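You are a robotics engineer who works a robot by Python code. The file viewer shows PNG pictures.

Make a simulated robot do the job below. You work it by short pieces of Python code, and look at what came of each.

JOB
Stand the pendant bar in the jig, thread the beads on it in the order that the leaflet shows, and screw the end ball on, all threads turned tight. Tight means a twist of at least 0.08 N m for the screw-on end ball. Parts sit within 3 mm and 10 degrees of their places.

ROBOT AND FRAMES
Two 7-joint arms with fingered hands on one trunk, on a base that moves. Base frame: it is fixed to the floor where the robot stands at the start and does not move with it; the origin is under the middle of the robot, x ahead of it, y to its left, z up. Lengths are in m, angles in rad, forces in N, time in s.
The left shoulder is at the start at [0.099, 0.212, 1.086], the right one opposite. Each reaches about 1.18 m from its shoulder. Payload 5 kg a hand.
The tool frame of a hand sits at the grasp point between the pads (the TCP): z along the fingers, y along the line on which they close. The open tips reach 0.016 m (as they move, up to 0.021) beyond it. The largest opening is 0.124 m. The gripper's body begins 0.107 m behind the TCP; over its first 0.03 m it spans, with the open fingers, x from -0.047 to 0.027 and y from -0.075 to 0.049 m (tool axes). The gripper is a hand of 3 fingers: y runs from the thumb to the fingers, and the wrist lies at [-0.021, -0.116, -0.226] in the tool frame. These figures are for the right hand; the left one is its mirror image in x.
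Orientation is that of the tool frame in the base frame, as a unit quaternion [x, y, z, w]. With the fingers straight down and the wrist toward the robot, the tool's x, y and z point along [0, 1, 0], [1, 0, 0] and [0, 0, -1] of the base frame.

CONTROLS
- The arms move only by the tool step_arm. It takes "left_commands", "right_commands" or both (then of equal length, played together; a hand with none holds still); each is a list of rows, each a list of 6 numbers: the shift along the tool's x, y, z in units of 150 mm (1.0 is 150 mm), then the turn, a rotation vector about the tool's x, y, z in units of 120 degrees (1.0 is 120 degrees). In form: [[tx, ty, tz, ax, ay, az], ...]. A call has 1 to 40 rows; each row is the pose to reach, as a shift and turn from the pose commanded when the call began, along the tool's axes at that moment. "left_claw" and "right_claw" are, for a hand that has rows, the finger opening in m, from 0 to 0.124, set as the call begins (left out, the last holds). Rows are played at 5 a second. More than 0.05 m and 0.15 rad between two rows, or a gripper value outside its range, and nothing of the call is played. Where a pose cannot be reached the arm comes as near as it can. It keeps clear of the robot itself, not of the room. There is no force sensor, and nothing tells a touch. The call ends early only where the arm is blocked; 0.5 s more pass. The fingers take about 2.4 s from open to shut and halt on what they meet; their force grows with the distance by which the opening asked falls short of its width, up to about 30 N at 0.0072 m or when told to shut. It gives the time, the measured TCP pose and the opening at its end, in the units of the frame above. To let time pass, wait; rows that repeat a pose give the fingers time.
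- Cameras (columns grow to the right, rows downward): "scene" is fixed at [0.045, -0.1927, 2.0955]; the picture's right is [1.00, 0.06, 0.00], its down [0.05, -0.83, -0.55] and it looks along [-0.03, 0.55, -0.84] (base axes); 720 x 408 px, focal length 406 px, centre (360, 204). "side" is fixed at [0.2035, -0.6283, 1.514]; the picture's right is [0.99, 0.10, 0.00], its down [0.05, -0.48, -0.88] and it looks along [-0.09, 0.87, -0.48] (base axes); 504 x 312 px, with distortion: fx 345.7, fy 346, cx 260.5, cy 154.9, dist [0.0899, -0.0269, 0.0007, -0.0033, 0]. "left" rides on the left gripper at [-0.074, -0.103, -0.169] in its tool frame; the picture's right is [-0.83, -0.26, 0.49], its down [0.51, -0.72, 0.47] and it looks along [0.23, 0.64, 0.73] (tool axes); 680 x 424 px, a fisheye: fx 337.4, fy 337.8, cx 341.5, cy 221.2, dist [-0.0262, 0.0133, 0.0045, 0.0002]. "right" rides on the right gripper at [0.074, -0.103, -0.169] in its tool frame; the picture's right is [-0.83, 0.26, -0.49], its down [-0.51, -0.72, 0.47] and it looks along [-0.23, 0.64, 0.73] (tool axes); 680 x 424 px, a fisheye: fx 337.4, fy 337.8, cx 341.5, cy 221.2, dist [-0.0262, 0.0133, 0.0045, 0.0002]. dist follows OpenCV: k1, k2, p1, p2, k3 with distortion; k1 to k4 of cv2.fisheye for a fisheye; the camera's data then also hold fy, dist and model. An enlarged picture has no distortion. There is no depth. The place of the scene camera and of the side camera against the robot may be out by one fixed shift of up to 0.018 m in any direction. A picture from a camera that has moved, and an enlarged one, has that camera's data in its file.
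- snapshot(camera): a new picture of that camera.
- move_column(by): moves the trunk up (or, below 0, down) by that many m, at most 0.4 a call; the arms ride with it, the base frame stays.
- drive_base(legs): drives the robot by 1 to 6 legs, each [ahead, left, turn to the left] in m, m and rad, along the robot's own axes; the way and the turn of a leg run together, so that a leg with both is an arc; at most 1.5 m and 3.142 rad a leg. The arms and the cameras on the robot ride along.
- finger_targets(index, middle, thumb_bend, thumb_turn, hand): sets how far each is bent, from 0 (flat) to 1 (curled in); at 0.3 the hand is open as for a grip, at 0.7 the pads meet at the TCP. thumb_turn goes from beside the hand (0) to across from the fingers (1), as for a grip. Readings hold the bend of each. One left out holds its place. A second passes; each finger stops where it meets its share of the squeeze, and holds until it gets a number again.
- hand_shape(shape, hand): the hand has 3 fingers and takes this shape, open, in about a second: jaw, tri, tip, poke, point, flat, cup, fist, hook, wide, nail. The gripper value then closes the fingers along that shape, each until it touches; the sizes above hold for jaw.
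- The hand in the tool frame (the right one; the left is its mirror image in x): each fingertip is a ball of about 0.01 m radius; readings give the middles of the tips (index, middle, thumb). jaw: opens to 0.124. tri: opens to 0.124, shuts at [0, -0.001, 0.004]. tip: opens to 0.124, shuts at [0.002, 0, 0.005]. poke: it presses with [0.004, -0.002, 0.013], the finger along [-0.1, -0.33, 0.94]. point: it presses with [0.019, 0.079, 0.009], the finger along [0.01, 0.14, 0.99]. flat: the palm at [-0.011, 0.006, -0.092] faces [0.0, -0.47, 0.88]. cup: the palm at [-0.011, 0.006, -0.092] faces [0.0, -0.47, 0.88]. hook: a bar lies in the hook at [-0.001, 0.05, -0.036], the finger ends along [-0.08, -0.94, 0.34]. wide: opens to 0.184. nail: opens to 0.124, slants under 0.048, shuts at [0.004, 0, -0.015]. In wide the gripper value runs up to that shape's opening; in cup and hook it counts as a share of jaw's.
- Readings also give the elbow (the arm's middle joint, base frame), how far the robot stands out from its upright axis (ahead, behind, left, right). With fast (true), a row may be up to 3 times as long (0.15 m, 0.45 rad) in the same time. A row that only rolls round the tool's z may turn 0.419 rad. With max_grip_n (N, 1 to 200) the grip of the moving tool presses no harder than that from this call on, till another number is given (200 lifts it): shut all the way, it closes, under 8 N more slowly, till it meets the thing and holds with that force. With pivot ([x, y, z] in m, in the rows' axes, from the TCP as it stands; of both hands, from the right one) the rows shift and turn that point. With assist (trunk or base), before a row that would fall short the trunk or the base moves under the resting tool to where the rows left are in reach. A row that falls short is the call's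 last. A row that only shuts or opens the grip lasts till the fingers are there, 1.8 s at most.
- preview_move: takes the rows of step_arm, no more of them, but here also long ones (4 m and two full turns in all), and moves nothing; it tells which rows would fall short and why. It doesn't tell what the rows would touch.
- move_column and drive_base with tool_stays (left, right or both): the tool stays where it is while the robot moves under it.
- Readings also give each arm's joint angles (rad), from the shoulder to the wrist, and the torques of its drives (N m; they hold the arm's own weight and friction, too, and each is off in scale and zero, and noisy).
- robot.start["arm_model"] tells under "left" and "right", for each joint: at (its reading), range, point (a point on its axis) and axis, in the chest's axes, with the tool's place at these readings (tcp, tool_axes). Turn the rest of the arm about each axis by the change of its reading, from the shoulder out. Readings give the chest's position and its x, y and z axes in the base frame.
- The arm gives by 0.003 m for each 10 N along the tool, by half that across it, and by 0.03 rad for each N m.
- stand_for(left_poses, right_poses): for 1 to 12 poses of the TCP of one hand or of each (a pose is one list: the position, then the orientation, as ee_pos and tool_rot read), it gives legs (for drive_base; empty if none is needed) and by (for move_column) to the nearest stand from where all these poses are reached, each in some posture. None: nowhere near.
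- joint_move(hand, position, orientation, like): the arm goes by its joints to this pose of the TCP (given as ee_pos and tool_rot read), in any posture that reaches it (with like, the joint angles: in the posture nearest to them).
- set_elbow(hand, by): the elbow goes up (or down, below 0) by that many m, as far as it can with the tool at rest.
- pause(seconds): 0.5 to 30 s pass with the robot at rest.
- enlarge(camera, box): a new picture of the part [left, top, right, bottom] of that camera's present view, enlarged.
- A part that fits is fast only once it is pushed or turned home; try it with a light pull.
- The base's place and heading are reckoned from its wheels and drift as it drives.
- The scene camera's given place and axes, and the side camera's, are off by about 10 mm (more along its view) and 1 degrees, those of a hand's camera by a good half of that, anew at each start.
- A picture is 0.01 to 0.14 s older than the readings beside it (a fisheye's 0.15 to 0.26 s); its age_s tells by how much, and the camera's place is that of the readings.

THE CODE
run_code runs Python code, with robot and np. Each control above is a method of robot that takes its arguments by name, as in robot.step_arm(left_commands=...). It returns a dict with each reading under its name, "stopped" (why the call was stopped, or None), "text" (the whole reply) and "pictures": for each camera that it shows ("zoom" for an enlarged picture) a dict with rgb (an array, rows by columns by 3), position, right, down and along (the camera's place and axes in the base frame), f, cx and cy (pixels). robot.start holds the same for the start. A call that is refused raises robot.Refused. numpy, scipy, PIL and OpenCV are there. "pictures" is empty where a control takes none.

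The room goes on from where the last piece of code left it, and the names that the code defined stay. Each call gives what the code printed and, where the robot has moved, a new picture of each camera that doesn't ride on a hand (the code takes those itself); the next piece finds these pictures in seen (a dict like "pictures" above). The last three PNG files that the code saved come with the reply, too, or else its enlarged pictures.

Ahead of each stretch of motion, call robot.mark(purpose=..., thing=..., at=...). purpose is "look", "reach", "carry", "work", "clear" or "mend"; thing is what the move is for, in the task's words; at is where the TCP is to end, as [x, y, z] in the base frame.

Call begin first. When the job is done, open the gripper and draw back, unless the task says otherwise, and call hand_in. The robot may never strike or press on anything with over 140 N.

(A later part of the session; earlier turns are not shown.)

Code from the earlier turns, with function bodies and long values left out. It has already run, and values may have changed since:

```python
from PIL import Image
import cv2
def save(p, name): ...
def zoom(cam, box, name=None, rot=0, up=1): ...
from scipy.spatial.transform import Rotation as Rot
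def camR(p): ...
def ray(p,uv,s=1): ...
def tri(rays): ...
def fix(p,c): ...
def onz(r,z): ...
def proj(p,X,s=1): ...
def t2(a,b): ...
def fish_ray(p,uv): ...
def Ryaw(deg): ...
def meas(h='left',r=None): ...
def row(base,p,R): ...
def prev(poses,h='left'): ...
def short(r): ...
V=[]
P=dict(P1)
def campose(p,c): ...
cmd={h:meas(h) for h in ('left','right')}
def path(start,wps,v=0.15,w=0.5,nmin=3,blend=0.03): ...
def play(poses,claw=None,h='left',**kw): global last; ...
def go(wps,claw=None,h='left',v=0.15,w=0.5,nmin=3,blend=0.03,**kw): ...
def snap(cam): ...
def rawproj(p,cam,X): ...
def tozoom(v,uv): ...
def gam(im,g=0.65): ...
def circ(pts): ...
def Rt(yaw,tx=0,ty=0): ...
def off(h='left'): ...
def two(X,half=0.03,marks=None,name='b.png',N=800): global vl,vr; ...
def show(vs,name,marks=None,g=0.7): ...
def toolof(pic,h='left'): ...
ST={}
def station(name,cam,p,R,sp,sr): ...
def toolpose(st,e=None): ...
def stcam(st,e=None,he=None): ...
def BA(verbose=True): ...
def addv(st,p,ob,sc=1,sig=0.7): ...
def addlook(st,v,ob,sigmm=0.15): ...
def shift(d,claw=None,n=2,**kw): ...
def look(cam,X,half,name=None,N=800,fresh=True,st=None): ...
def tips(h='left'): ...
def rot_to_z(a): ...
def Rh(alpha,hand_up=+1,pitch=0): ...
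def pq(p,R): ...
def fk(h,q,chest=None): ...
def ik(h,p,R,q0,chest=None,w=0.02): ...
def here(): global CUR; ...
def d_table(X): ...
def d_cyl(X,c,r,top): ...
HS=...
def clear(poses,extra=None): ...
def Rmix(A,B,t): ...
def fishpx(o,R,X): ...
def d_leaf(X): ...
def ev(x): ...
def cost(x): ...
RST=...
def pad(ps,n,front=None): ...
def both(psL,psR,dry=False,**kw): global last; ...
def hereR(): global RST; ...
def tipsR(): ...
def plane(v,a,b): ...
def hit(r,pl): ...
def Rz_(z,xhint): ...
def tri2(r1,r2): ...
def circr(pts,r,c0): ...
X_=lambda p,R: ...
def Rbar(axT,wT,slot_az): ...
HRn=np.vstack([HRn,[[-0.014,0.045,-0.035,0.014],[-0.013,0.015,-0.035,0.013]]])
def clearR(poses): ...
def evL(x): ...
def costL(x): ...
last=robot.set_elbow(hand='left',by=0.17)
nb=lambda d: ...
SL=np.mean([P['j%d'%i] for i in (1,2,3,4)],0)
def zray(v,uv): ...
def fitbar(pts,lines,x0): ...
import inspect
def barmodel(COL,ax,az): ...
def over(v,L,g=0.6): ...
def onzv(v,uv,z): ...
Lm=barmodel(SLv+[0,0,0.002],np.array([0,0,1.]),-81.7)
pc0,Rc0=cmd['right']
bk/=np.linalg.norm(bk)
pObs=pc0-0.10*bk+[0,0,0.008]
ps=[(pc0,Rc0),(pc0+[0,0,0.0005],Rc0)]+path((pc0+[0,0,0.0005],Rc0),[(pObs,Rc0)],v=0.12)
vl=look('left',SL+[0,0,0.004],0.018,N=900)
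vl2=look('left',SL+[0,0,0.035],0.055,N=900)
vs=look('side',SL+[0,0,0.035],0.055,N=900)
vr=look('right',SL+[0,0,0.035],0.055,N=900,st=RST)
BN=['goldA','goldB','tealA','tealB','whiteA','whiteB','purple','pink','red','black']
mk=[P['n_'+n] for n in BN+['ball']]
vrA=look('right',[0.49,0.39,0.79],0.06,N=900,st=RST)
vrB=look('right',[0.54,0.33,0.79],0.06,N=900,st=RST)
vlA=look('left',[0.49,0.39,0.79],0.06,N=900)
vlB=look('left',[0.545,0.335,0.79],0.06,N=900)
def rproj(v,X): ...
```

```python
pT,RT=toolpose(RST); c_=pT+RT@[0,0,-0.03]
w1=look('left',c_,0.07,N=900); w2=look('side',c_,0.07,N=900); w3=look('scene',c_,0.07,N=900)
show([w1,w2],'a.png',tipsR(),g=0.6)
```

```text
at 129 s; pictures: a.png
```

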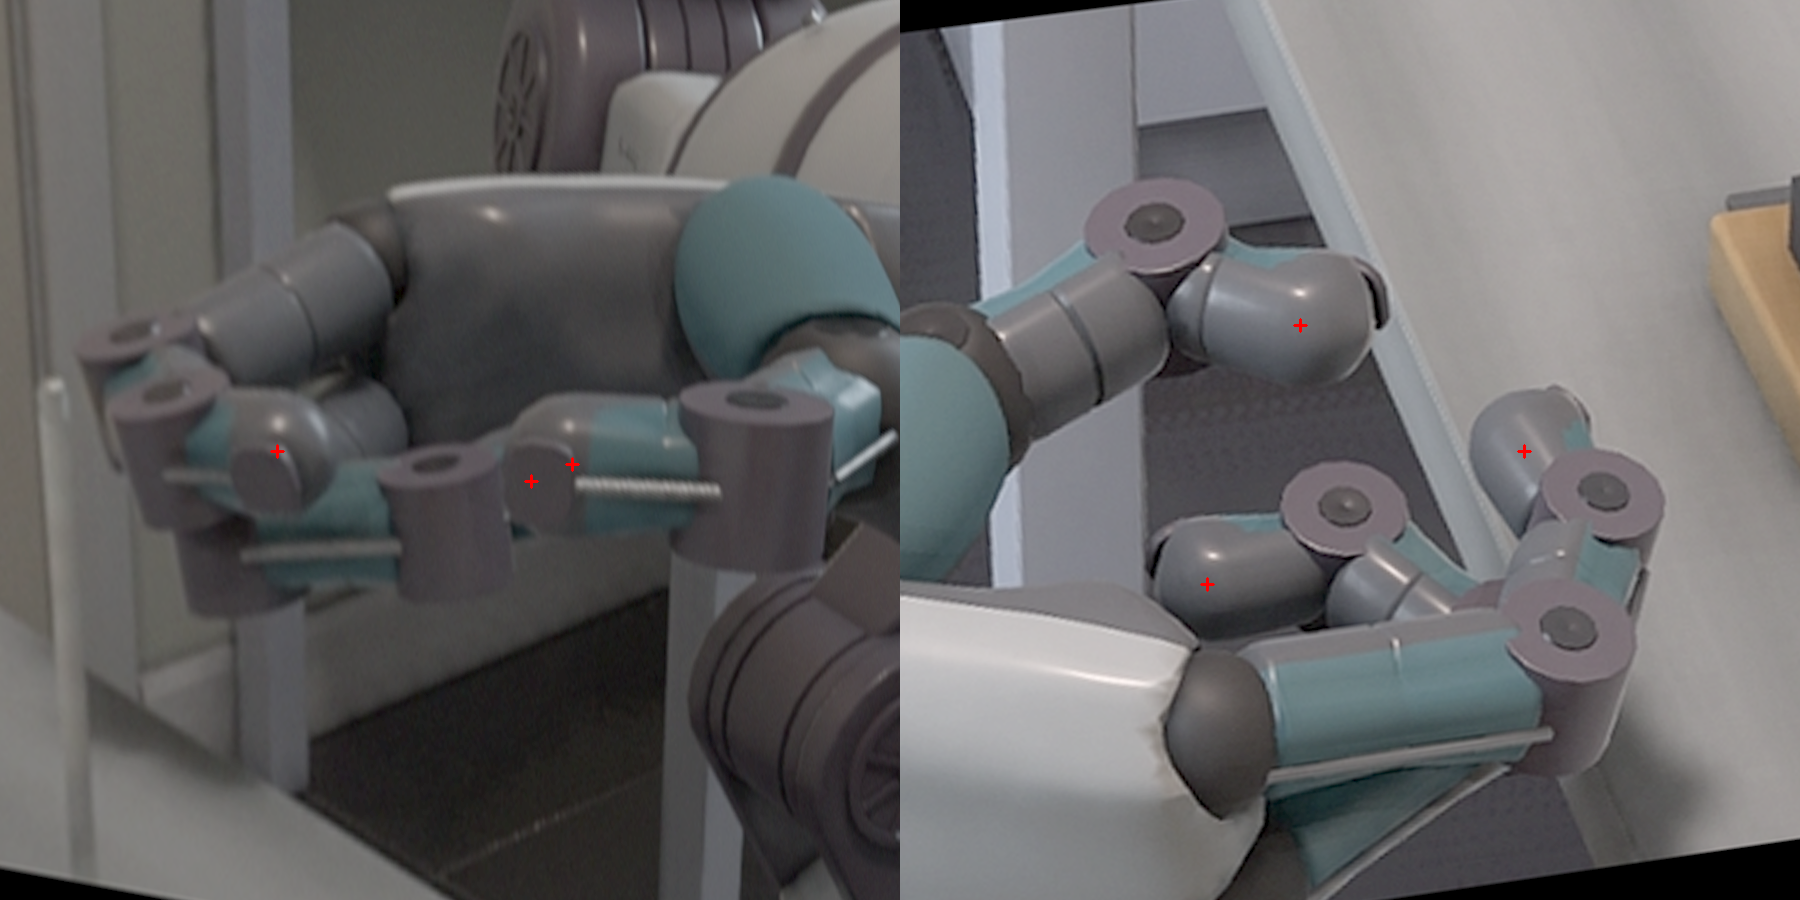

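```python
for nm,a1,a2 in [('idxPIPtop',(135,332),(668,627)),('idxDIPtop',(166,392),(703,491)),('midDIPtop',(436,463),(444,506)),('thIPtop',(757,400),(254,222)),('thNailTip',(505,485),(484,325)),('idxNailTip',(298,485),(655,395))]:
    r1,r2=zray(w1,a1),zray(w2,a2); X=tri([r1,r2]); print(nm,(RT.T@(X-pT)*1000).round(1),np.linalg.norm(np.cross(X-r1[0],r1[1]))*1000)
print(last['right_fingertips'],last['right_bend'])
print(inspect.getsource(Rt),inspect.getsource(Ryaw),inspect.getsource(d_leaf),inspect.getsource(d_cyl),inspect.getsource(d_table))
print({k:P[k] for k in P if k.startswith('n_m') or k.startswith('h')})
```

```text
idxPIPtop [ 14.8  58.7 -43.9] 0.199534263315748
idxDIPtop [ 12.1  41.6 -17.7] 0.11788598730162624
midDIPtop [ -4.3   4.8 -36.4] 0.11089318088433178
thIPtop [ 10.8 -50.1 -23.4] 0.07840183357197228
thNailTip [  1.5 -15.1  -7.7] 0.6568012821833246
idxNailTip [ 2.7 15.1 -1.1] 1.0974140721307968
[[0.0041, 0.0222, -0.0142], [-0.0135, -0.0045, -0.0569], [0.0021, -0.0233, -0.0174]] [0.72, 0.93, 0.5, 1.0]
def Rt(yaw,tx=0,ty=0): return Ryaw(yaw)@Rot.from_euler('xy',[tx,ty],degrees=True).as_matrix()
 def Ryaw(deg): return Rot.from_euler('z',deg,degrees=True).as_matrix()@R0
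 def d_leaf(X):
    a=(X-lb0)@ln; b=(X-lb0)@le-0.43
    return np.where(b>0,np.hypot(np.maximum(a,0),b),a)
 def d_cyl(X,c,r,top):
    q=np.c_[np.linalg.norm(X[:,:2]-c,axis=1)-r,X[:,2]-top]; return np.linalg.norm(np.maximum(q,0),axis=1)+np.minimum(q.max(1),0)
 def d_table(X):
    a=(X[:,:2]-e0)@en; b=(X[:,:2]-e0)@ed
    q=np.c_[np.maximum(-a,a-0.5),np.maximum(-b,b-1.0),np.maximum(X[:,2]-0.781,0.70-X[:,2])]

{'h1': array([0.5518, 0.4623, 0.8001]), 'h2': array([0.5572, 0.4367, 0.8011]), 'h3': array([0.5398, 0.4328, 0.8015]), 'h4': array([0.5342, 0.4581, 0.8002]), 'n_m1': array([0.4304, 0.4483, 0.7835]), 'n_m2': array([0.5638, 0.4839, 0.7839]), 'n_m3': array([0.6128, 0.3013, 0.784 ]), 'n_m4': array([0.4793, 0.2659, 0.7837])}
at 129 s; pictures: none, as the robot has not moved
```

```python
def caps(a,b,r,n=5): return [np.r_[np.array(a)*(1-t)+np.array(b)*t,r] for t in np.linspace(0,1,n)]
def nailmodel(op):
    e=(op-0.024)/2
    S=[]
    S+=caps([-0.004,0.0222+e,-0.0142],[-0.002,0.0416+e,-0.0177],0.0098,4)
    S+=caps([-0.006,0.0416+e,-0.0177],[0.002,0.0416+e,-0.0177],0.0105,3)
    S+=caps([-0.002,0.0416+e,-0.0177],[-0.005,0.0587+e,-0.044],0.011,4)
    S+=caps([-0.005,0.0587+e,-0.044],[-0.012,0.04,-0.097],0.014,4)
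    S+=caps([-0.002,-0.0233-e,-0.0174],[0,-0.050-e,-0.0234],0.0112,5)
    S+=caps([-0.005,-0.050-e,-0.0234],[0.005,-0.050-e,-0.0234],0.012,3)
    S+=caps([0,-0.050-e,-0.0234],[0,-0.055,-0.06],0.014,4)
    S+=caps([0,-0.055,-0.06],[0,-0.048,-0.10],0.022,3)
    S+=caps([0.014,0.005,-0.036],[0.018,0.038,-0.037],0.013,4)
    S+=caps([0.018,0.038,-0.037],[0.016,0.042,-0.097],0.014,4)
    S+=[h for h in HS[10:]]
    return np.array(S)
HN=nailmodel(0.024)
SZ={n:(0.007,0.7947) for n in BN}; SZ.update(goldA=(0.0061,0.7938),goldB=(0.0061,0.7938),black=(0.0061,0.797),ball=(0.007,0.798))
onmat=set(BN+['ball'])
ROD=P['rodtip'].copy()
pT,RT=toolpose(RST); XR=pT+HRn[:,:3]@RT.T
def d_box(X,c,az,hx,hy,top):
    ca,sa=np.cos(np.radians(az)),np.sin(np.radians(az)); q=X[:,:2]-c; q=np.c_[np.abs(q@[ca,sa])-hx,np.abs(q@[-sa,ca])-hy,X[:,2]-top]
    return np.linalg.norm(np.maximum(q,0),axis=1)+np.minimum(q.max(1),0)
def clr(poses,S_,others,rod=True):
    out={}
    for i,(p,R) in enumerate(poses):
        X=p+S_[:,:3]@R.T
        ds={n:d_cyl(X,P['n_'+n][:2],SZ[n][0],SZ[n][1]) for n in others}
        ds['holder']=d_box(X,[0.5458,0.4475],12,0.010,0.014,0.802)
        ds['dome']=d_cyl(X,[0.384,0.503],0.036,0.875); ds['mirror']=d_box(X,[0.567,0.19],15,0.056,0.022,0.868)
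        ds['leaf']=d_leaf(X); ds['jig']=np.minimum(d_box(X,SL[:2],8,0.012,0.016,0.811),d_box(X,SL[:2],8,0.022,0.03,0.795))
        ds['box']=d_box(X,[0.52,0.59],10,0.08,0.06,0.83)
        if rod: ds['rod']=d_cyl(X,ROD[:2],0.002 if rod is True else rod,ROD[2])
        ds['right']=(np.linalg.norm(X[:,None]-XR[None],axis=2)-HRn[None,:,3]).min(1)
        for n,d in ds.items():
            d=d-S_[:,3]; k=d.argmin()
            if n not in out or d[k]<out[n][0]: out[n]=(round(float(d[k]),4),i,int(k))
    return dict(sorted(out.items(),key=lambda kv:kv[1][0])[:3])
TX=-4
PIN=np.array([-0.003,-0.0005,-0.0158])   # middle of the two tip balls, left tool frame
def graspose(n,yaw,zc=0.7965):
    R=Rt(yaw,TX); return np.r_[P['n_'+n][:2],zc]-R@PIN,R
def scan(n,others):
    o=[]
    for yaw in range(-150,100,10):
        c=clr([graspose(n,yaw)],HN,others); k=list(c)[0]; o.append((yaw,round(c[k][0]*1000),k))
    return [x for x in o if x[1]>=1]
Rq=Rt(0,TX); print([(Rq@np.array(t))[2] for t in ([-0.004,0.0222,-0.0142],[-0.002,-0.0233,-0.0174])])
left=set(onmat)
for n in ['goldA','goldB']: print(n,scan(n,left-{n}))
for g in ['goldA','goldB']:
    for n in ['tealA','tealB']: print(g,n,scan(n,left-{n,g}))
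```

```text
[np.float64(0.015714003230809088), np.float64(0.015732288636282822)]
goldA [(-50, 4, 'pink'), (-40, 5, 'purple')]
goldB [(-90, 2, 'purple'), (-80, 7, 'purple'), (-70, 1, 'whiteA'), (90, 4, 'purple')]
goldA tealA [(-150, 4, 'holder'), (-140, 6, 'red'), (-130, 1, 'red'), (-60, 4, 'red'), (-50, 1, 'dome'), (20, 3, 'whiteB'), (30, 9, 'red'), (40, 5, 'red')]
goldA tealB [(-110, 8, 'purple'), (-100, 4, 'holder'), (0, 2, 'whiteB'), (10, 3, 'purple'), (70, 3, 'black')]
goldB tealA [(-150, 4, 'holder'), (-140, 6, 'red'), (-130, 1, 'red'), (-60, 4, 'red'), (-50, 1, 'dome'), (20, 3, 'whiteB'), (30, 9, 'red'), (40, 5, 'red')]
goldB tealB [(0, 2, 'whiteB'), (10, 3, 'purple')]
at 129 s; pictures: none, as the robot has not moved
```

```python
import itertools, functools
@functools.lru_cache(None)
def best(n,others):
    o=[]
    for yaw in range(-125,65,5):
        c=clr([graspose(n,yaw)],HN,others); k=list(c)[0]; o.append((min(c[k][0]*1000,7)-abs(yaw+35)*0.04,yaw,round(c[k][0]*1000,1),k))
    return max(o)
for g,t,w in itertools.product('AB','AB','AB'):
    ot={'A':'B','B':'A'}
    seq=['gold'+g,'teal'+t,'white'+w,'purple','pink','teal'+ot[t],'white'+ot[w],'gold'+ot[g],'ball']
    left=set(onmat); res=[]
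    for n in seq:
        left-={n}; res.append((n,)+best(n,frozenset(left))[1:])
    print(res)
```

```text
[('goldA', -45, 5.3, 'whiteB'), ('tealA', 30, 8.6, 'red'), ('whiteA', 50, 8.1, 'jig'), ('purple', 0, 4.8, 'red'), ('pink', -45, 7.1, 'black'), ('tealB', 10, 7.1, 'leaf'), ('whiteB', -25, 3.1, 'holder'), ('goldB', -75, 7.0, 'black'), ('ball', 0, 7.0, 'black')]
[('goldA', -45, 5.3, 'whiteB'), ('tealA', 30, 8.6, 'red'), ('whiteB', -60, 2.2, 'holder'), ('purple', -45, 3.4, 'black'), ('pink', -45, 7.1, 'black'), ('tealB', -20, 8.0, 'holder'), ('whiteA', 50, 8.1, 'jig'), ('goldB', -75, 7.0, 'black'), ('ball', 0, 7.0, 'black')]
[('goldA', -45, 5.3, 'whiteB'), ('tealB', 5, 6.1, 'whiteB'), ('whiteA', 50, 8.1, 'jig'), ('purple', 5, 8.5, 'red'), ('pink', -45, 7.1, 'black'), ('tealA', 30, 8.6, 'red'), ('whiteB', -25, 3.1, 'holder'), ('goldB', -75, 7.0, 'black'), ('ball', 0, 7.0, 'black')]
[('goldA', -45, 5.3, 'whiteB'), ('tealB', 5, 6.1, 'whiteB'), ('whiteB', -35, 2.6, 'holder'), ('purple', -45, 3.4, 'black'), ('pink', -45, 7.1, 'black'), ('tealA', -10, 8.8, 'dome'), ('whiteA', 50, 8.1, 'jig'), ('goldB', -75, 7.0, 'black'), ('ball', 0, 7.0, 'black')]
[('goldB', -80, 6.9, 'purple'), ('tealA', 30, 8.6, 'red'), ('whiteA', 50, 8.1, 'jig'), ('purple', -45, 3.4, 'black'), ('pink', -95, 10.5, 'goldA'), ('tealB', 10, 7.1, 'leaf'), ('whiteB', -25, 3.1, 'holder'), ('goldA', -35, 22.0, 'holder'), ('ball', 0, 7.0, 'black')]
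[('goldB', -80, 6.9, 'purple'), ('tealA', 30, 8.6, 'red'), ('whiteB', -60, 2.2, 'holder'), ('purple', -45, 3.4, 'black'), ('pink', -95, 10.5, 'goldA'), ('tealB', -20, 8.0, 'holder'), ('whiteA', 50, 8.1, 'jig'), ('goldA', -35, 22.0, 'holder'), ('ball', 0, 7.0, 'black')]
[('goldB', -80, 6.9, 'purple'), ('tealB', 5, 6.1, 'whiteB'), ('whiteA', 50, 8.1, 'jig'), ('purple', 30, 7.4, 'goldA'), ('pink', -95, 10.5, 'goldA'), ('tealA', 30, 8.6, 'red'), ('whiteB', -25, 3.1, 'holder'), ('goldA', -35, 22.0, 'holder'), ('ball', 0, 7.0, 'black')]
[('goldB', -80, 6.9, 'purple'), ('tealB', 5, 6.1, 'whiteB'), ('whiteB', -35, 2.6, 'holder'), ('purple', 40, 7.5, 'whiteA'), ('pink', -95, 10.5, 'goldA'), ('tealA', -10, 8.8, 'dome'), ('whiteA', 50, 8.1, 'jig'), ('goldA', -35, 22.0, 'holder'), ('ball', 0, 7.0, 'black')]
at 129 s; pictures: none, as the robot has not moved
```

```python
SEQ=[('goldA',-45),('tealB',5),('whiteA',50),('purple',5),('pink',-45),('tealA',30),('whiteB',-25),('goldB',-75),('ball',0)]
HO=np.vstack([HN,nailmodel(0.124)[:12],[[-0.009,0.071,0.004,0.012],[0,-0.072,0.002,0.012],[0,0.08,-0.03,0.014],[0,-0.07,-0.03,0.014]]])
print(clr([cmd['left']],HO,onmat))
OFF=np.array([-0.0015,-0.0015,0.0])
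pg,Rg=graspose('goldA',-45,0.7985)
ps=path(cmd['left'],[(pg+[0,0,0.05]-OFF,Rg),(pg-OFF,Rg)],v=0.09,w=0.4,blend=0.03)
print(len(ps))
for i,q in enumerate(ps):
    op=max(0.024,0.124-0.0103*max(0,i-1)); print(i,q[0],round(op,3),clr([(q[0]+OFF,q[1])],nailmodel(op),onmat-{'goldA'}))
print(prev(ps)['text'])
```

```text
{'leaf': (0.0349, 0, 56), 'holder': (0.0531, 0, 56), 'box': (0.0552, 0, 56)}
17
0 [0.6071 0.4153 0.8855] 0.124 {'box': (0.0274, 0, 23), 'leaf': (0.0418, 0, 22), 'holder': (0.0637, 0, 15)}
1 [0.6052 0.4129 0.8828] 0.124 {'box': (0.0283, 0, 23), 'leaf': (0.0459, 0, 22), 'holder': (0.0603, 0, 16)}
2 [0.6027 0.4098 0.8795] 0.114 {'box': (0.0346, 0, 23), 'leaf': (0.0515, 0, 22), 'holder': (0.0567, 0, 23)}
3 [0.5997 0.4063 0.8756] 0.103 {'box': (0.0415, 0, 23), 'holder': (0.0525, 0, 23), 'leaf': (0.0543, 0, 34)}
4 [0.5964 0.4022 0.8711] 0.093 {'holder': (0.049, 0, 23), 'box': (0.049, 0, 23), 'leaf': (0.054, 0, 34)}
5 [0.5928 0.3979 0.8664] 0.083 {'holder': (0.0467, 0, 23), 'leaf': (0.0536, 0, 34), 'box': (0.0572, 0, 23)}
6 [0.5891 0.3933 0.8613] 0.072 {'holder': (0.046, 0, 23), 'leaf': (0.0532, 0, 34), 'whiteB': (0.0636, 0, 20)}
7 [0.5852 0.3885 0.8561] 0.062 {'holder': (0.0453, 0, 23), 'leaf': (0.0528, 0, 34), 'whiteB': (0.0581, 0, 23)}
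8 [0.5812 0.3837 0.8508] 0.052 {'holder': (0.0442, 0, 23), 'leaf': (0.0523, 0, 34), 'whiteB': (0.0538, 0, 23)}
9 [0.5773 0.379  0.8456] 0.042 {'holder': (0.0429, 0, 23), 'whiteB': (0.0509, 0, 23), 'tealB': (0.0517, 0, 15)}
10 [0.5735 0.3744 0.8403] 0.031 {'holder': (0.043, 0, 23), 'tealB': (0.0486, 0, 15), 'whiteB': (0.0489, 0, 23)}
11 [0.5703 0.3705 0.8324] 0.024 {'holder': (0.041, 0, 23), 'tealB': (0.043, 0, 15), 'whiteB': (0.0443, 0, 23)}
12 [0.5683 0.368  0.8208] 0.024 {'tealB': (0.0335, 0, 15), 'holder': (0.0339, 0, 22), 'whiteB': (0.0349, 0, 23)}
13 [0.5678 0.3673 0.8083] 0.024 {'tealB': (0.0228, 0, 15), 'purple': (0.0236, 0, 15), 'whiteB': (0.0241, 0, 23)}
14 [0.5678 0.3673 0.7974] 0.024 {'tealB': (0.0141, 0, 15), 'purple': (0.0151, 0, 15), 'whiteB': (0.0151, 0, 23)}
15 [0.5678 0.3673 0.7888] 0.024 {'tealB': (0.0087, 0, 15), 'whiteB': (0.009, 0, 23), 'purple': (0.01, 0, 16)}
16 [0.5678 0.3673 0.7828] 0.024 {'whiteB': (0.006, 0, 23), 'tealB': (0.0066, 0, 15), 'pink': (0.0068, 0, 4)}
every row is in reach
left fingertips at the last pose, as now bent (base frame): [[0.576, 0.353, 0.779], [0.57, 0.381, 0.838], [0.554, 0.378, 0.778]]
at 129 s; pictures: scene, side
```

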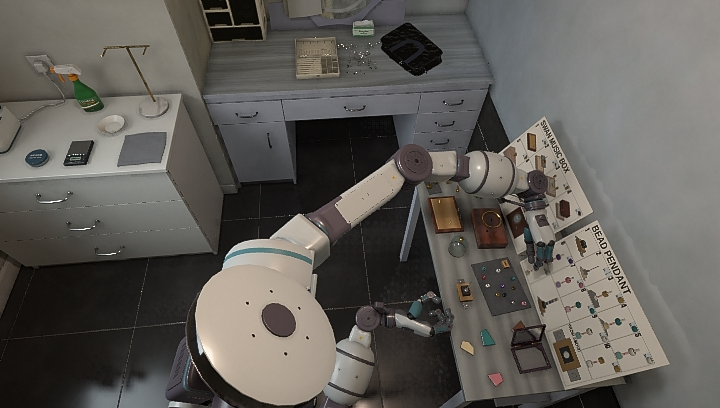

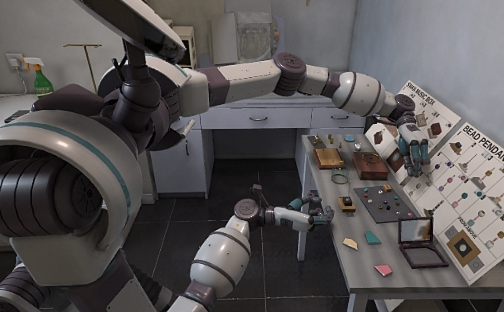

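```python
pg,Rg=graspose('goldA',-45,0.802)
robot.mark(purpose='reach',thing='gold spacer',at=[float(x) for x in pg])
last=robot.hand_shape(shape='nail',hand='left')
ps=path(cmd['left'],[(pg+[0,0,0.05]-OFF,Rg),(pg-OFF,Rg)],v=0.08,w=0.36,blend=0.03)
play(ps+[ps[-1]]*2,claw=0.024,max_grip_n=20)
here()
def views(X,half=0.03,N=600,cams=('left','right','side')):
    return [look(c,X,half,N=N,st=RST if c=='right' else None) for c in cams]
def showr(vs,name,marks=(),g=0.7):
    ims=[]
    for v in vs:
        im=np.ascontiguousarray(gam(v['rgb'],g))
        for X in marks:
            u=rproj(v,X)-.5; cv2.drawMarker(im,(int(round(u[0])),int(round(u[1]))),(255,0,0),cv2.MARKER_CROSS,11,1)
        ims.append(im)
    Image.fromarray(np.hstack(ims)).save(name)
vv=views(P['n_goldA']+[0,0,0.003],0.03,660)
tp=tips(); print(tp,(tp[0]+tp[2])/2-P['n_goldA'])
showr(vv,'a.png',[P['n_goldA'],tp[0],tp[2]])
```

```text
t 134.7 stopped None pos [0.5654 0.3673 0.7862] err mm [-2.355  -0.0201 -0.0734] rot err mrad [-4.173   1.0196 -5.1832] gap 0.0236 tips [[-0.0054, 0.022, -0.0138], [0.0127, -0.0041, -0.057], [-0.0036, -0.023, -0.0162]]
L59 tool at [0.566  0.3664 0.7863] read-cmd [-1.9664 -0.2841  0.1089]
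[array([0.577 , 0.3478, 0.8017]), array([0.5694, 0.3813, 0.8428]), array([0.5465, 0.3811, 0.8008])] [-0.0012 -0.0004  0.0077]
at 135 s; pictures: scene, side, a.png
```

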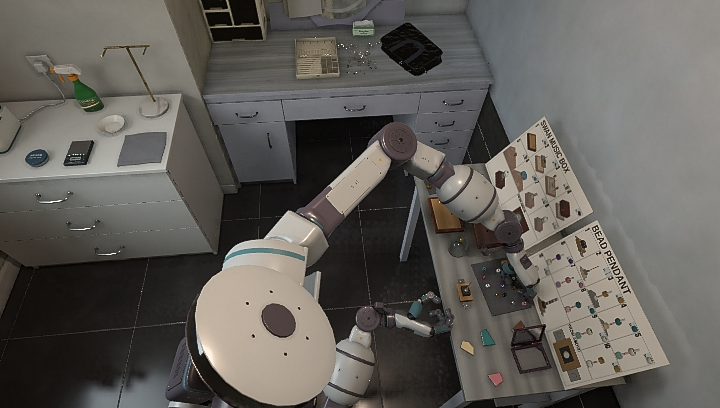

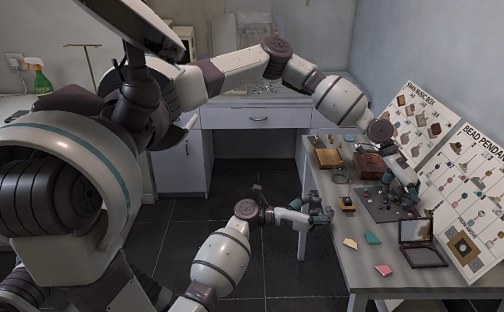

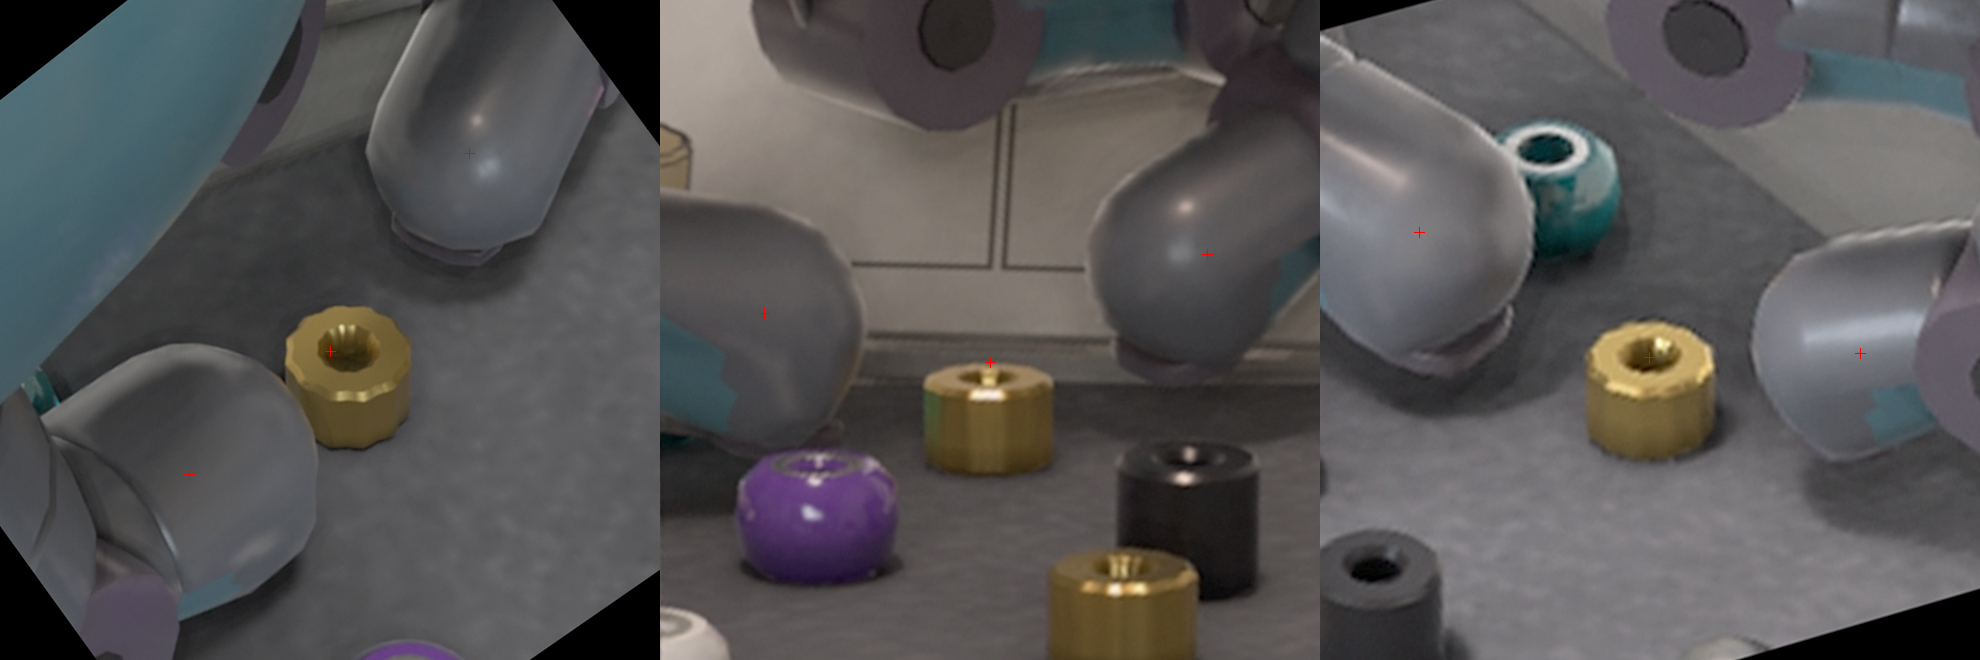

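```python
print(last['left_joint torques'])
shift([0.0014,-0.0012,-0.0038],n=2)
print(last['left_joint torques'])
play([cmd['left']]*4,claw=0.0,max_grip_n=5)
print(last['left_joint torques'])
here()
vv=views(P['n_goldA']+[0,0,0.0],0.022,660)
tp=tips(); print(tp,(tp[0]+tp[2])/2-P['n_goldA'])
showr(vv,'a.png',[P['n_goldA'],tp[0],tp[2]])
```

```text
[27.24, -3.6, 14.87, -2.45, 0.81, -0.41, 0.63]
t 135.7 stopped None pos [0.5676 0.3647 0.7826] err mm [-1.555  -1.4201  0.1266] rot err mrad [-4.173   1.0196 -5.1832] gap 0.0236 tips [[-0.0054, 0.022, -0.0138], [0.0127, -0.0041, -0.057], [-0.0036, -0.023, -0.0162]]
[26.66, -3.47, 14.77, -3.08, 0.65, -0.35, 0.61]
t 137.6 stopped None pos [0.5675 0.3644 0.7831] err mm [-1.655  -1.7201  0.6266] rot err mrad [-4.173   1.0196 -5.1832] gap 0.005 tips [[-0.0065, 0.0096, -0.0144], [0.0124, -0.0052, -0.0661], [-0.0031, -0.0157, -0.0166]]
[26.44, -2.77, 14.44, -2.87, 0.66, -0.34, 0.58]
L60 tool at [0.5672 0.365  0.7827] read-cmd [-2.5004 -0.7617  0.5357]
[array([0.5686, 0.3544, 0.7978]), array([0.5692, 0.3809, 0.8483]), array([0.5532, 0.3748, 0.7982])] [-0.0021 -0.0002  0.0044]
at 138 s; pictures: scene, side, a.png
```

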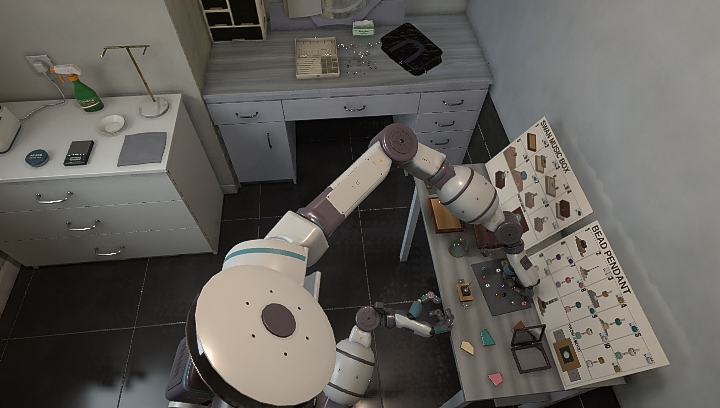

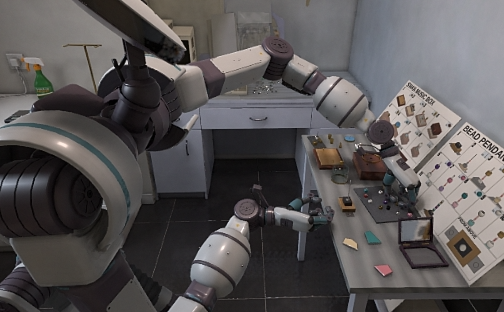

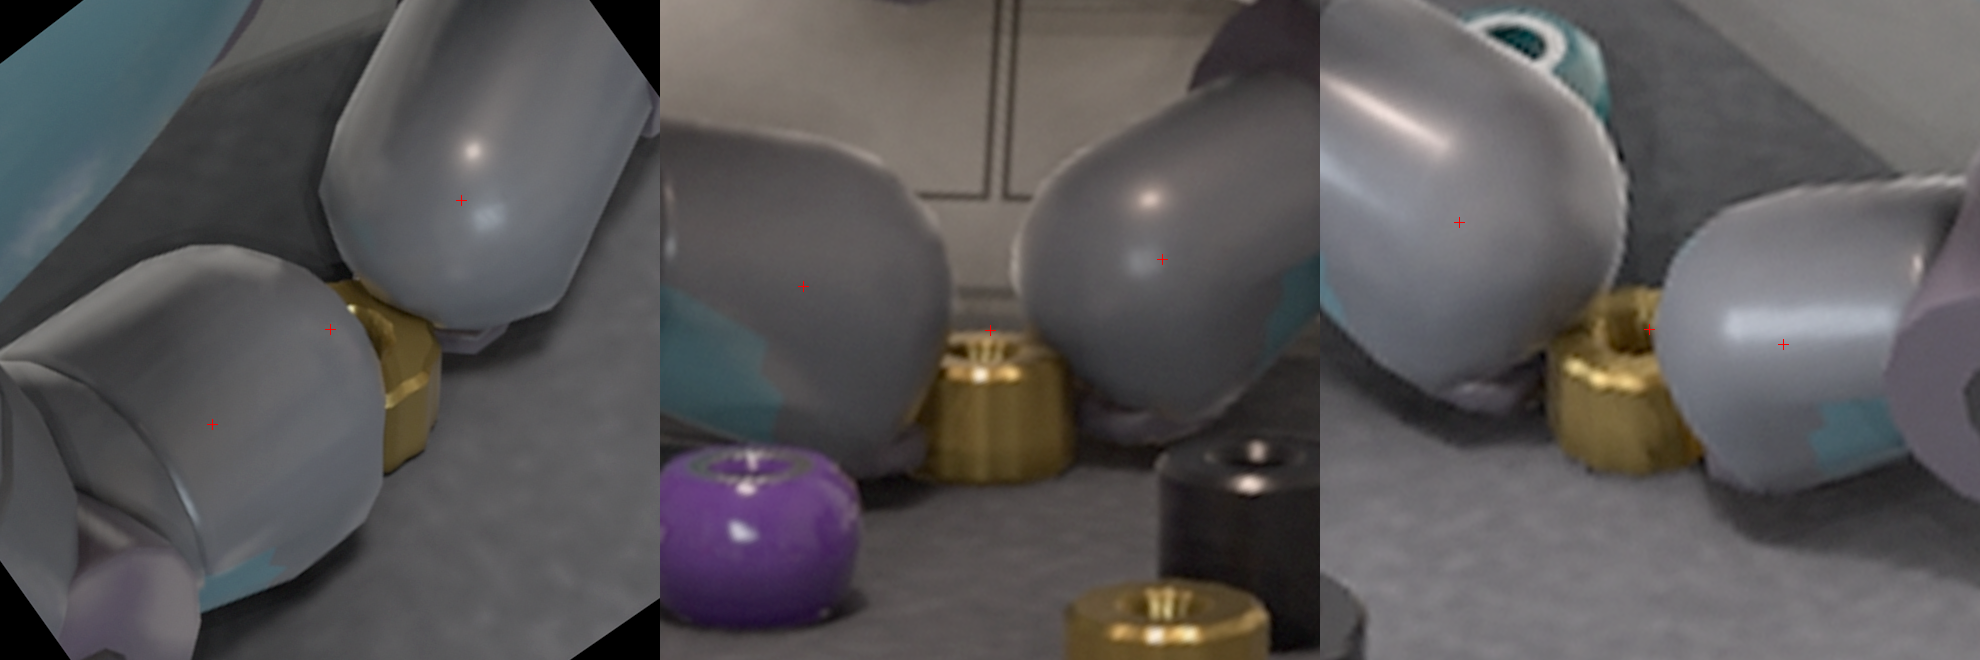

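```python
pc0,Rc0=cmd['left']
Bbot=P['n_goldA']+[-0.0015,-0.0005,-0.008]
bT=Rc0.T@(Bbot-pc0); print('bottom in tool',bT*1000)
def carry(bT,yaw,gap=0.004,v=0.16,w=0.6,tx=None):
    pc0,Rc0=cmd['left']; Rj=Rt(yaw,TX if tx is None else tx)
    ph=ROD+[0,0,gap]-Rj@bT
    lift=[(pc0+[0,0,z],Rc0) for z in (0.003,0.009)]
    dv=ph-pc0; dv[2]=0; L=np.linalg.norm(dv); dv/=L
    ps=lift+path2(lift[-1],[(pc0+[0,0,0.05],Rc0),(ph-dv*min(0.075,L*0.8)+[0,0,0.016],Rmix(Rc0,Rj,0.7)),(ph+[0,0,0.012],Rj),(ph,Rj)],v,w,0.03)
    return ps
def path2(start,wps,v,w,blend):
    # like path, but entered at speed and eased out only
    dense=pathN(start,wps,v,w,blend); L,D=dense
    n=int(min(36,max(3,np.ceil(L[-1]/v*5*1.35))))
    t=np.arange(1,n+1)/n; u=np.interp(t,np.linspace(0,1,101),np.r_[0,np.cumsum(np.minimum(np.minimum(0.35+np.linspace(0,1,100)*2.6,1),0.08+(1-np.linspace(0,1,100))*2.4))]); u/=u[-1]
    out=np.array([np.interp(u*L[-1],L,D[:,j]) for j in range(6)]).T
    return [(q[:3],Rot.from_rotvec(q[3:]*w/v).as_matrix()@start[1]) for q in out]
def pathN(start,wps,v,w,blend):
    pts=[start]+[(np.array(p,float),R) for p,R in wps]
    rv=[Rot.from_matrix(R@start[1].T).as_rotvec() for p,R in pts]
    Q=np.array([np.r_[p,r*v/w] for (p,R),r in zip(pts,rv)]); D=[Q[0]]
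    for i in range(1,len(Q)-1):
        a,b=Q[i-1]-Q[i],Q[i+1]-Q[i]; la,lb=np.linalg.norm(a),np.linalg.norm(b)
        A=Q[i]+a*min(0.5,blend/la); B=Q[i]+b*min(0.5,blend/lb)
        for t in np.linspace(0,1,12): D.append((1-t)**2*A+2*t*(1-t)*Q[i]+t*t*B)
    D.append(Q[-1]); D=np.array(D)
    return np.r_[0,np.cumsum(np.linalg.norm(np.diff(D,axis=0),axis=1))],D
def dense(ps,k=3):
    o=[]
    for a_,b_ in zip([cmd['left']]+ps[:-1],ps):
        for t in np.arange(1,k+1)/k: o.append((a_[0]*(1-t)+b_[0]*t+OFF,Rmix(a_[1],b_[1],t)))
    return o
ps=carry(bT,-45,v=0.14)
onmat-={'goldA'}
for q in ps: print(q[0])
print(clr(dense(ps),nailmodel(0.008),onmat)); print(prev(ps)['text'])
```

```text
bottom in tool [-6.677  -3.9182 -3.4103]
[0.5692 0.3661 0.7855]
[0.5692 0.3661 0.7915]
[0.5692 0.3661 0.8034]
[0.5679 0.3659 0.8211]
[0.5562 0.3643 0.8413]
[0.536  0.3614 0.8585]
[0.5151 0.3585 0.875 ]
[0.4939 0.3555 0.8911]
[0.4697 0.3521 0.9016]
[0.4444 0.3485 0.9034]
[0.4239 0.3456 0.9021]
[0.4089 0.3435 0.8997]
[0.4025 0.3425 0.8936]
[0.4025 0.3425 0.8891]
{'tealB': (0.0068, 0, 16), 'purple': (0.0073, 0, 20), 'rod': (0.009, 41, 15)}
every row is in reach
left fingertips at the last pose, as now bent (base frame): [[0.403, 0.331, 0.905], [0.404, 0.358, 0.955], [0.387, 0.352, 0.905]]
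at 138 s; pictures: scene, side
```

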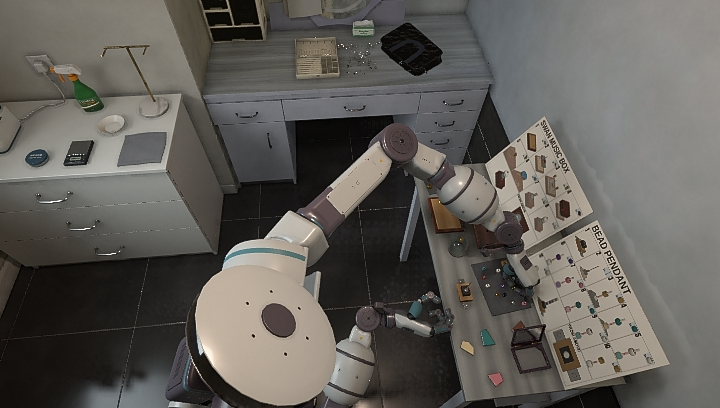

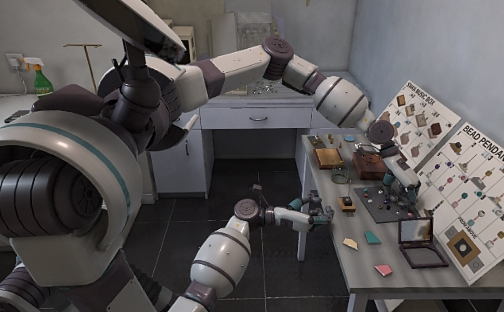

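```python
robot.mark(purpose='carry',thing='gold spacer',at=[float(x) for x in ps[-1][0]])
play(ps+[ps[-1]]*2)
here()
vv=views(ROD+[0,0,0.004],0.018,660)
showr(vv,'a.png',[ROD])
```

```text
t 141.0 stopped None pos [0.4014 0.344  0.8887] err mm [-1.0796  1.4558 -0.4083] rot err mrad [-5.8223  4.817  -0.853 ] gap 0.0044 tips [[-0.0065, 0.0096, -0.0144], [0.0128, -0.0044, -0.0673], [-0.0025, -0.0147, -0.0174]]
L61 tool at [0.401  0.3425 0.889 ] read-cmd [-1.5343  1.4825 -0.2331]
at 141 s; pictures: scene, side, a.png
```

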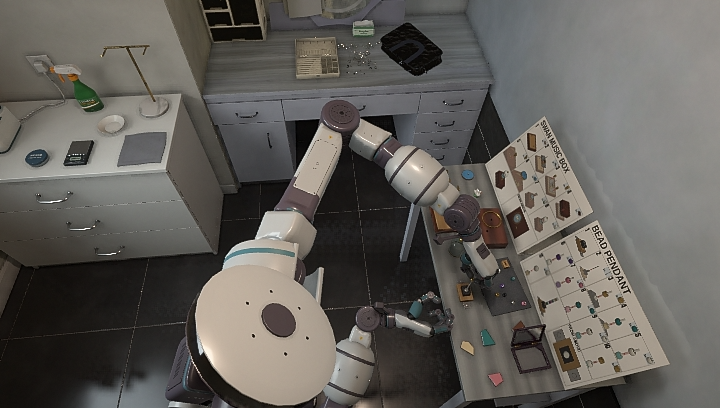

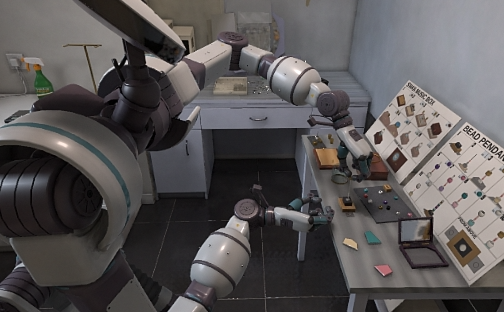

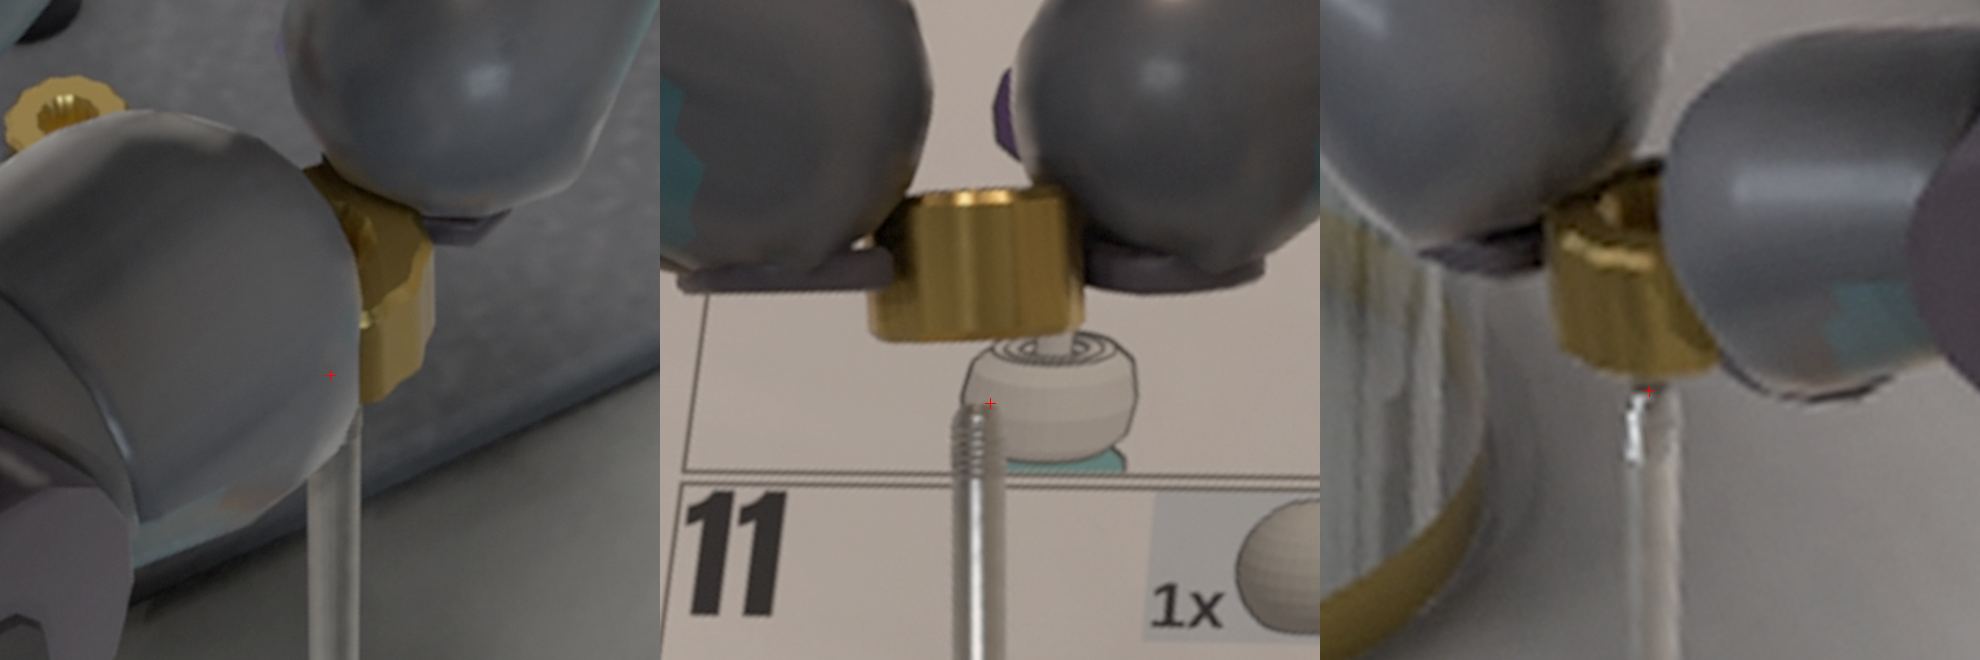

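```python
def solve2(vr_,vs_,er,es):
    A=np.array([vr_['right'][:2],vs_['right'][:2]]); return np.linalg.solve(A,[er*vr_['mmpx']/1000,es*vs_['mmpx']/1000])
def thread(e,gap,depth):
    pc0,Rc0=cmd['left']; e=np.array(e)
    zs=[(0.7,-gap*0.2),(1,-gap*0.6),(1,-gap-0.001),(1,-gap-0.004),(1,-gap-0.004-(depth-0.004)*0.6),(1,-gap-depth)]
    return [(pc0+np.r_[-e*t,z],Rc0) for t,z in zs]
e=solve2(vv[1],vv[2],315.5-318,347-335); print(e*1000)
ps=thread(e,0.004,0.010)
robot.mark(purpose='carry',thing='gold spacer',at=[float(x) for x in ps[-1][0]])
play(ps+[ps[-1]])
vv=views(ROD+[0,0,-0.006],0.018,660,('right','side'))
showr(vv,'a.png',[ROD])
```

```text
[0.7492 0.4047]
t 142.6 stopped None pos [0.4004 0.3409 0.8746] err mm [-1.3304 -1.2395 -0.5083] rot err mrad [-0.5054  2.6134 -3.2816] gap 0.0044 tips [[-0.0065, 0.0096, -0.0144], [0.0128, -0.0044, -0.0673], [-0.0025, -0.0147, -0.0174]]
at 143 s; pictures: scene, side, a.png
```

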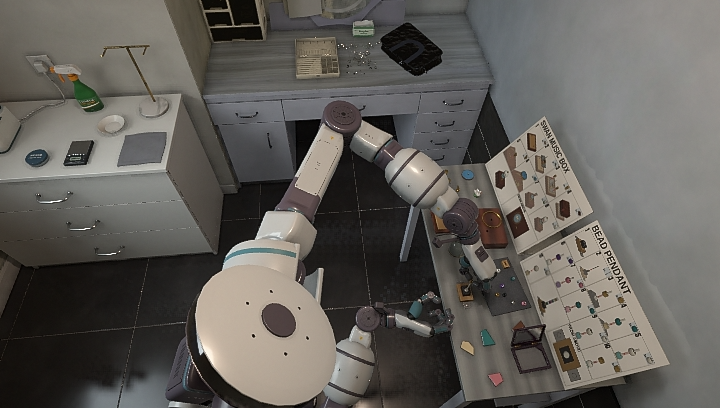

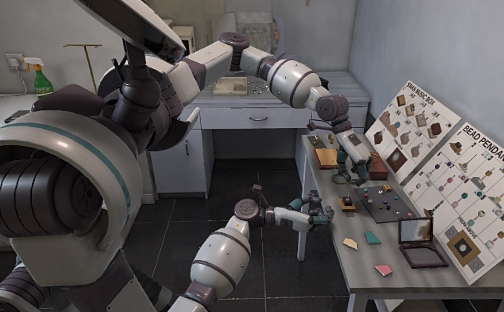

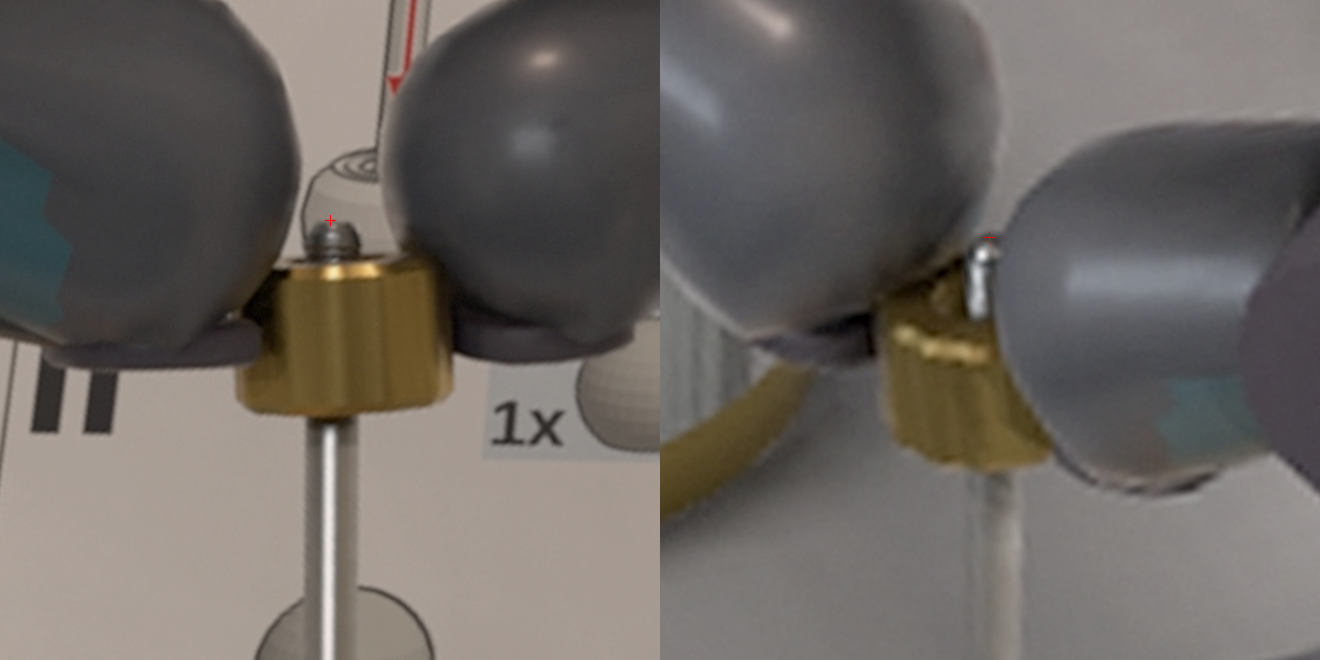

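```python
PIN=np.array([-0.0048,-0.002,-0.0155]); OFF=np.array([-0.0018,0.0003,0.0])
def reachpath(n,yaw,zc=0.7985,v=0.16,w=0.6):
    pc0,Rc0=cmd['left']; pg,Rg=graspose(n,yaw,zc); pg=pg-OFF
    top=ROD[2]+0.014
    up=[(pc0+[0,0,0.004],Rc0)]
    dv=pg-pc0; dv[2]=0; L=np.linalg.norm(dv); dv/=L
    a1=np.r_[pc0[:2],top]; a2=np.r_[(pc0+dv*min(0.075,L*0.85))[:2],top]
    return up+path2(up[-1],[(a1,Rc0),(a2,Rmix(Rc0,Rg,0.55)),(pg+[0,0,0.045],Rg),(pg,Rg)],v,w,0.03)
def reach(n,yaw,thing,prevthing,dry=False,**kw):
    ps=reachpath(n,yaw,**kw)
    c=clr(dense(ps),HN,onmat-{n}); print(len(ps),c); t=prev(ps)['text'].split('\n')[0]; print(t)
    if dry or 'every row' not in t or list(c.values())[0][0]<0.001: return False
    robot.mark(purpose='clear',thing=prevthing,at=[float(x) for x in cmd['left'][0]])
    play([cmd['left']]*2,claw=0.024,max_grip_n=20)
    robot.mark(purpose='reach',thing=thing,at=[float(x) for x in ps[-1][0]])
    play(ps+[ps[-1]]*2)
    here()
    global vv,tp
    vv=views(P['n_'+n]+[0,0,0.0],0.026,660)
    tp=tips(); print('pinch - bead, by readings',(toolpose(CUR)[0]+toolpose(CUR)[1]@PIN-P['n_'+n])*1000)
    showr(vv,'a.png',[P['n_'+n],tp[0],tp[2]])
    showr(views(ROD+[0,0,-0.038],0.048,600,('right','side')),'b.png',[ROD])
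    return True
reach('tealB',5,'teal bead','gold spacer',v=0.15)
```

```text
18 {'whiteB': (0.0051, 53, 22), 'leaf': (0.0071, 53, 11), 'purple': (0.0089, 53, 20)}
left hand would fall short: row 14, 15, 16, 17, 18 (row 14: joint 5, 7 at its end (1 is at the shoulder); short by 0.018 m and 0.052 rad; another posture of the arm reaches the last pose; with assist the robot looks for a place from which the rows are in reach)
at 143 s; pictures: scene, side
```

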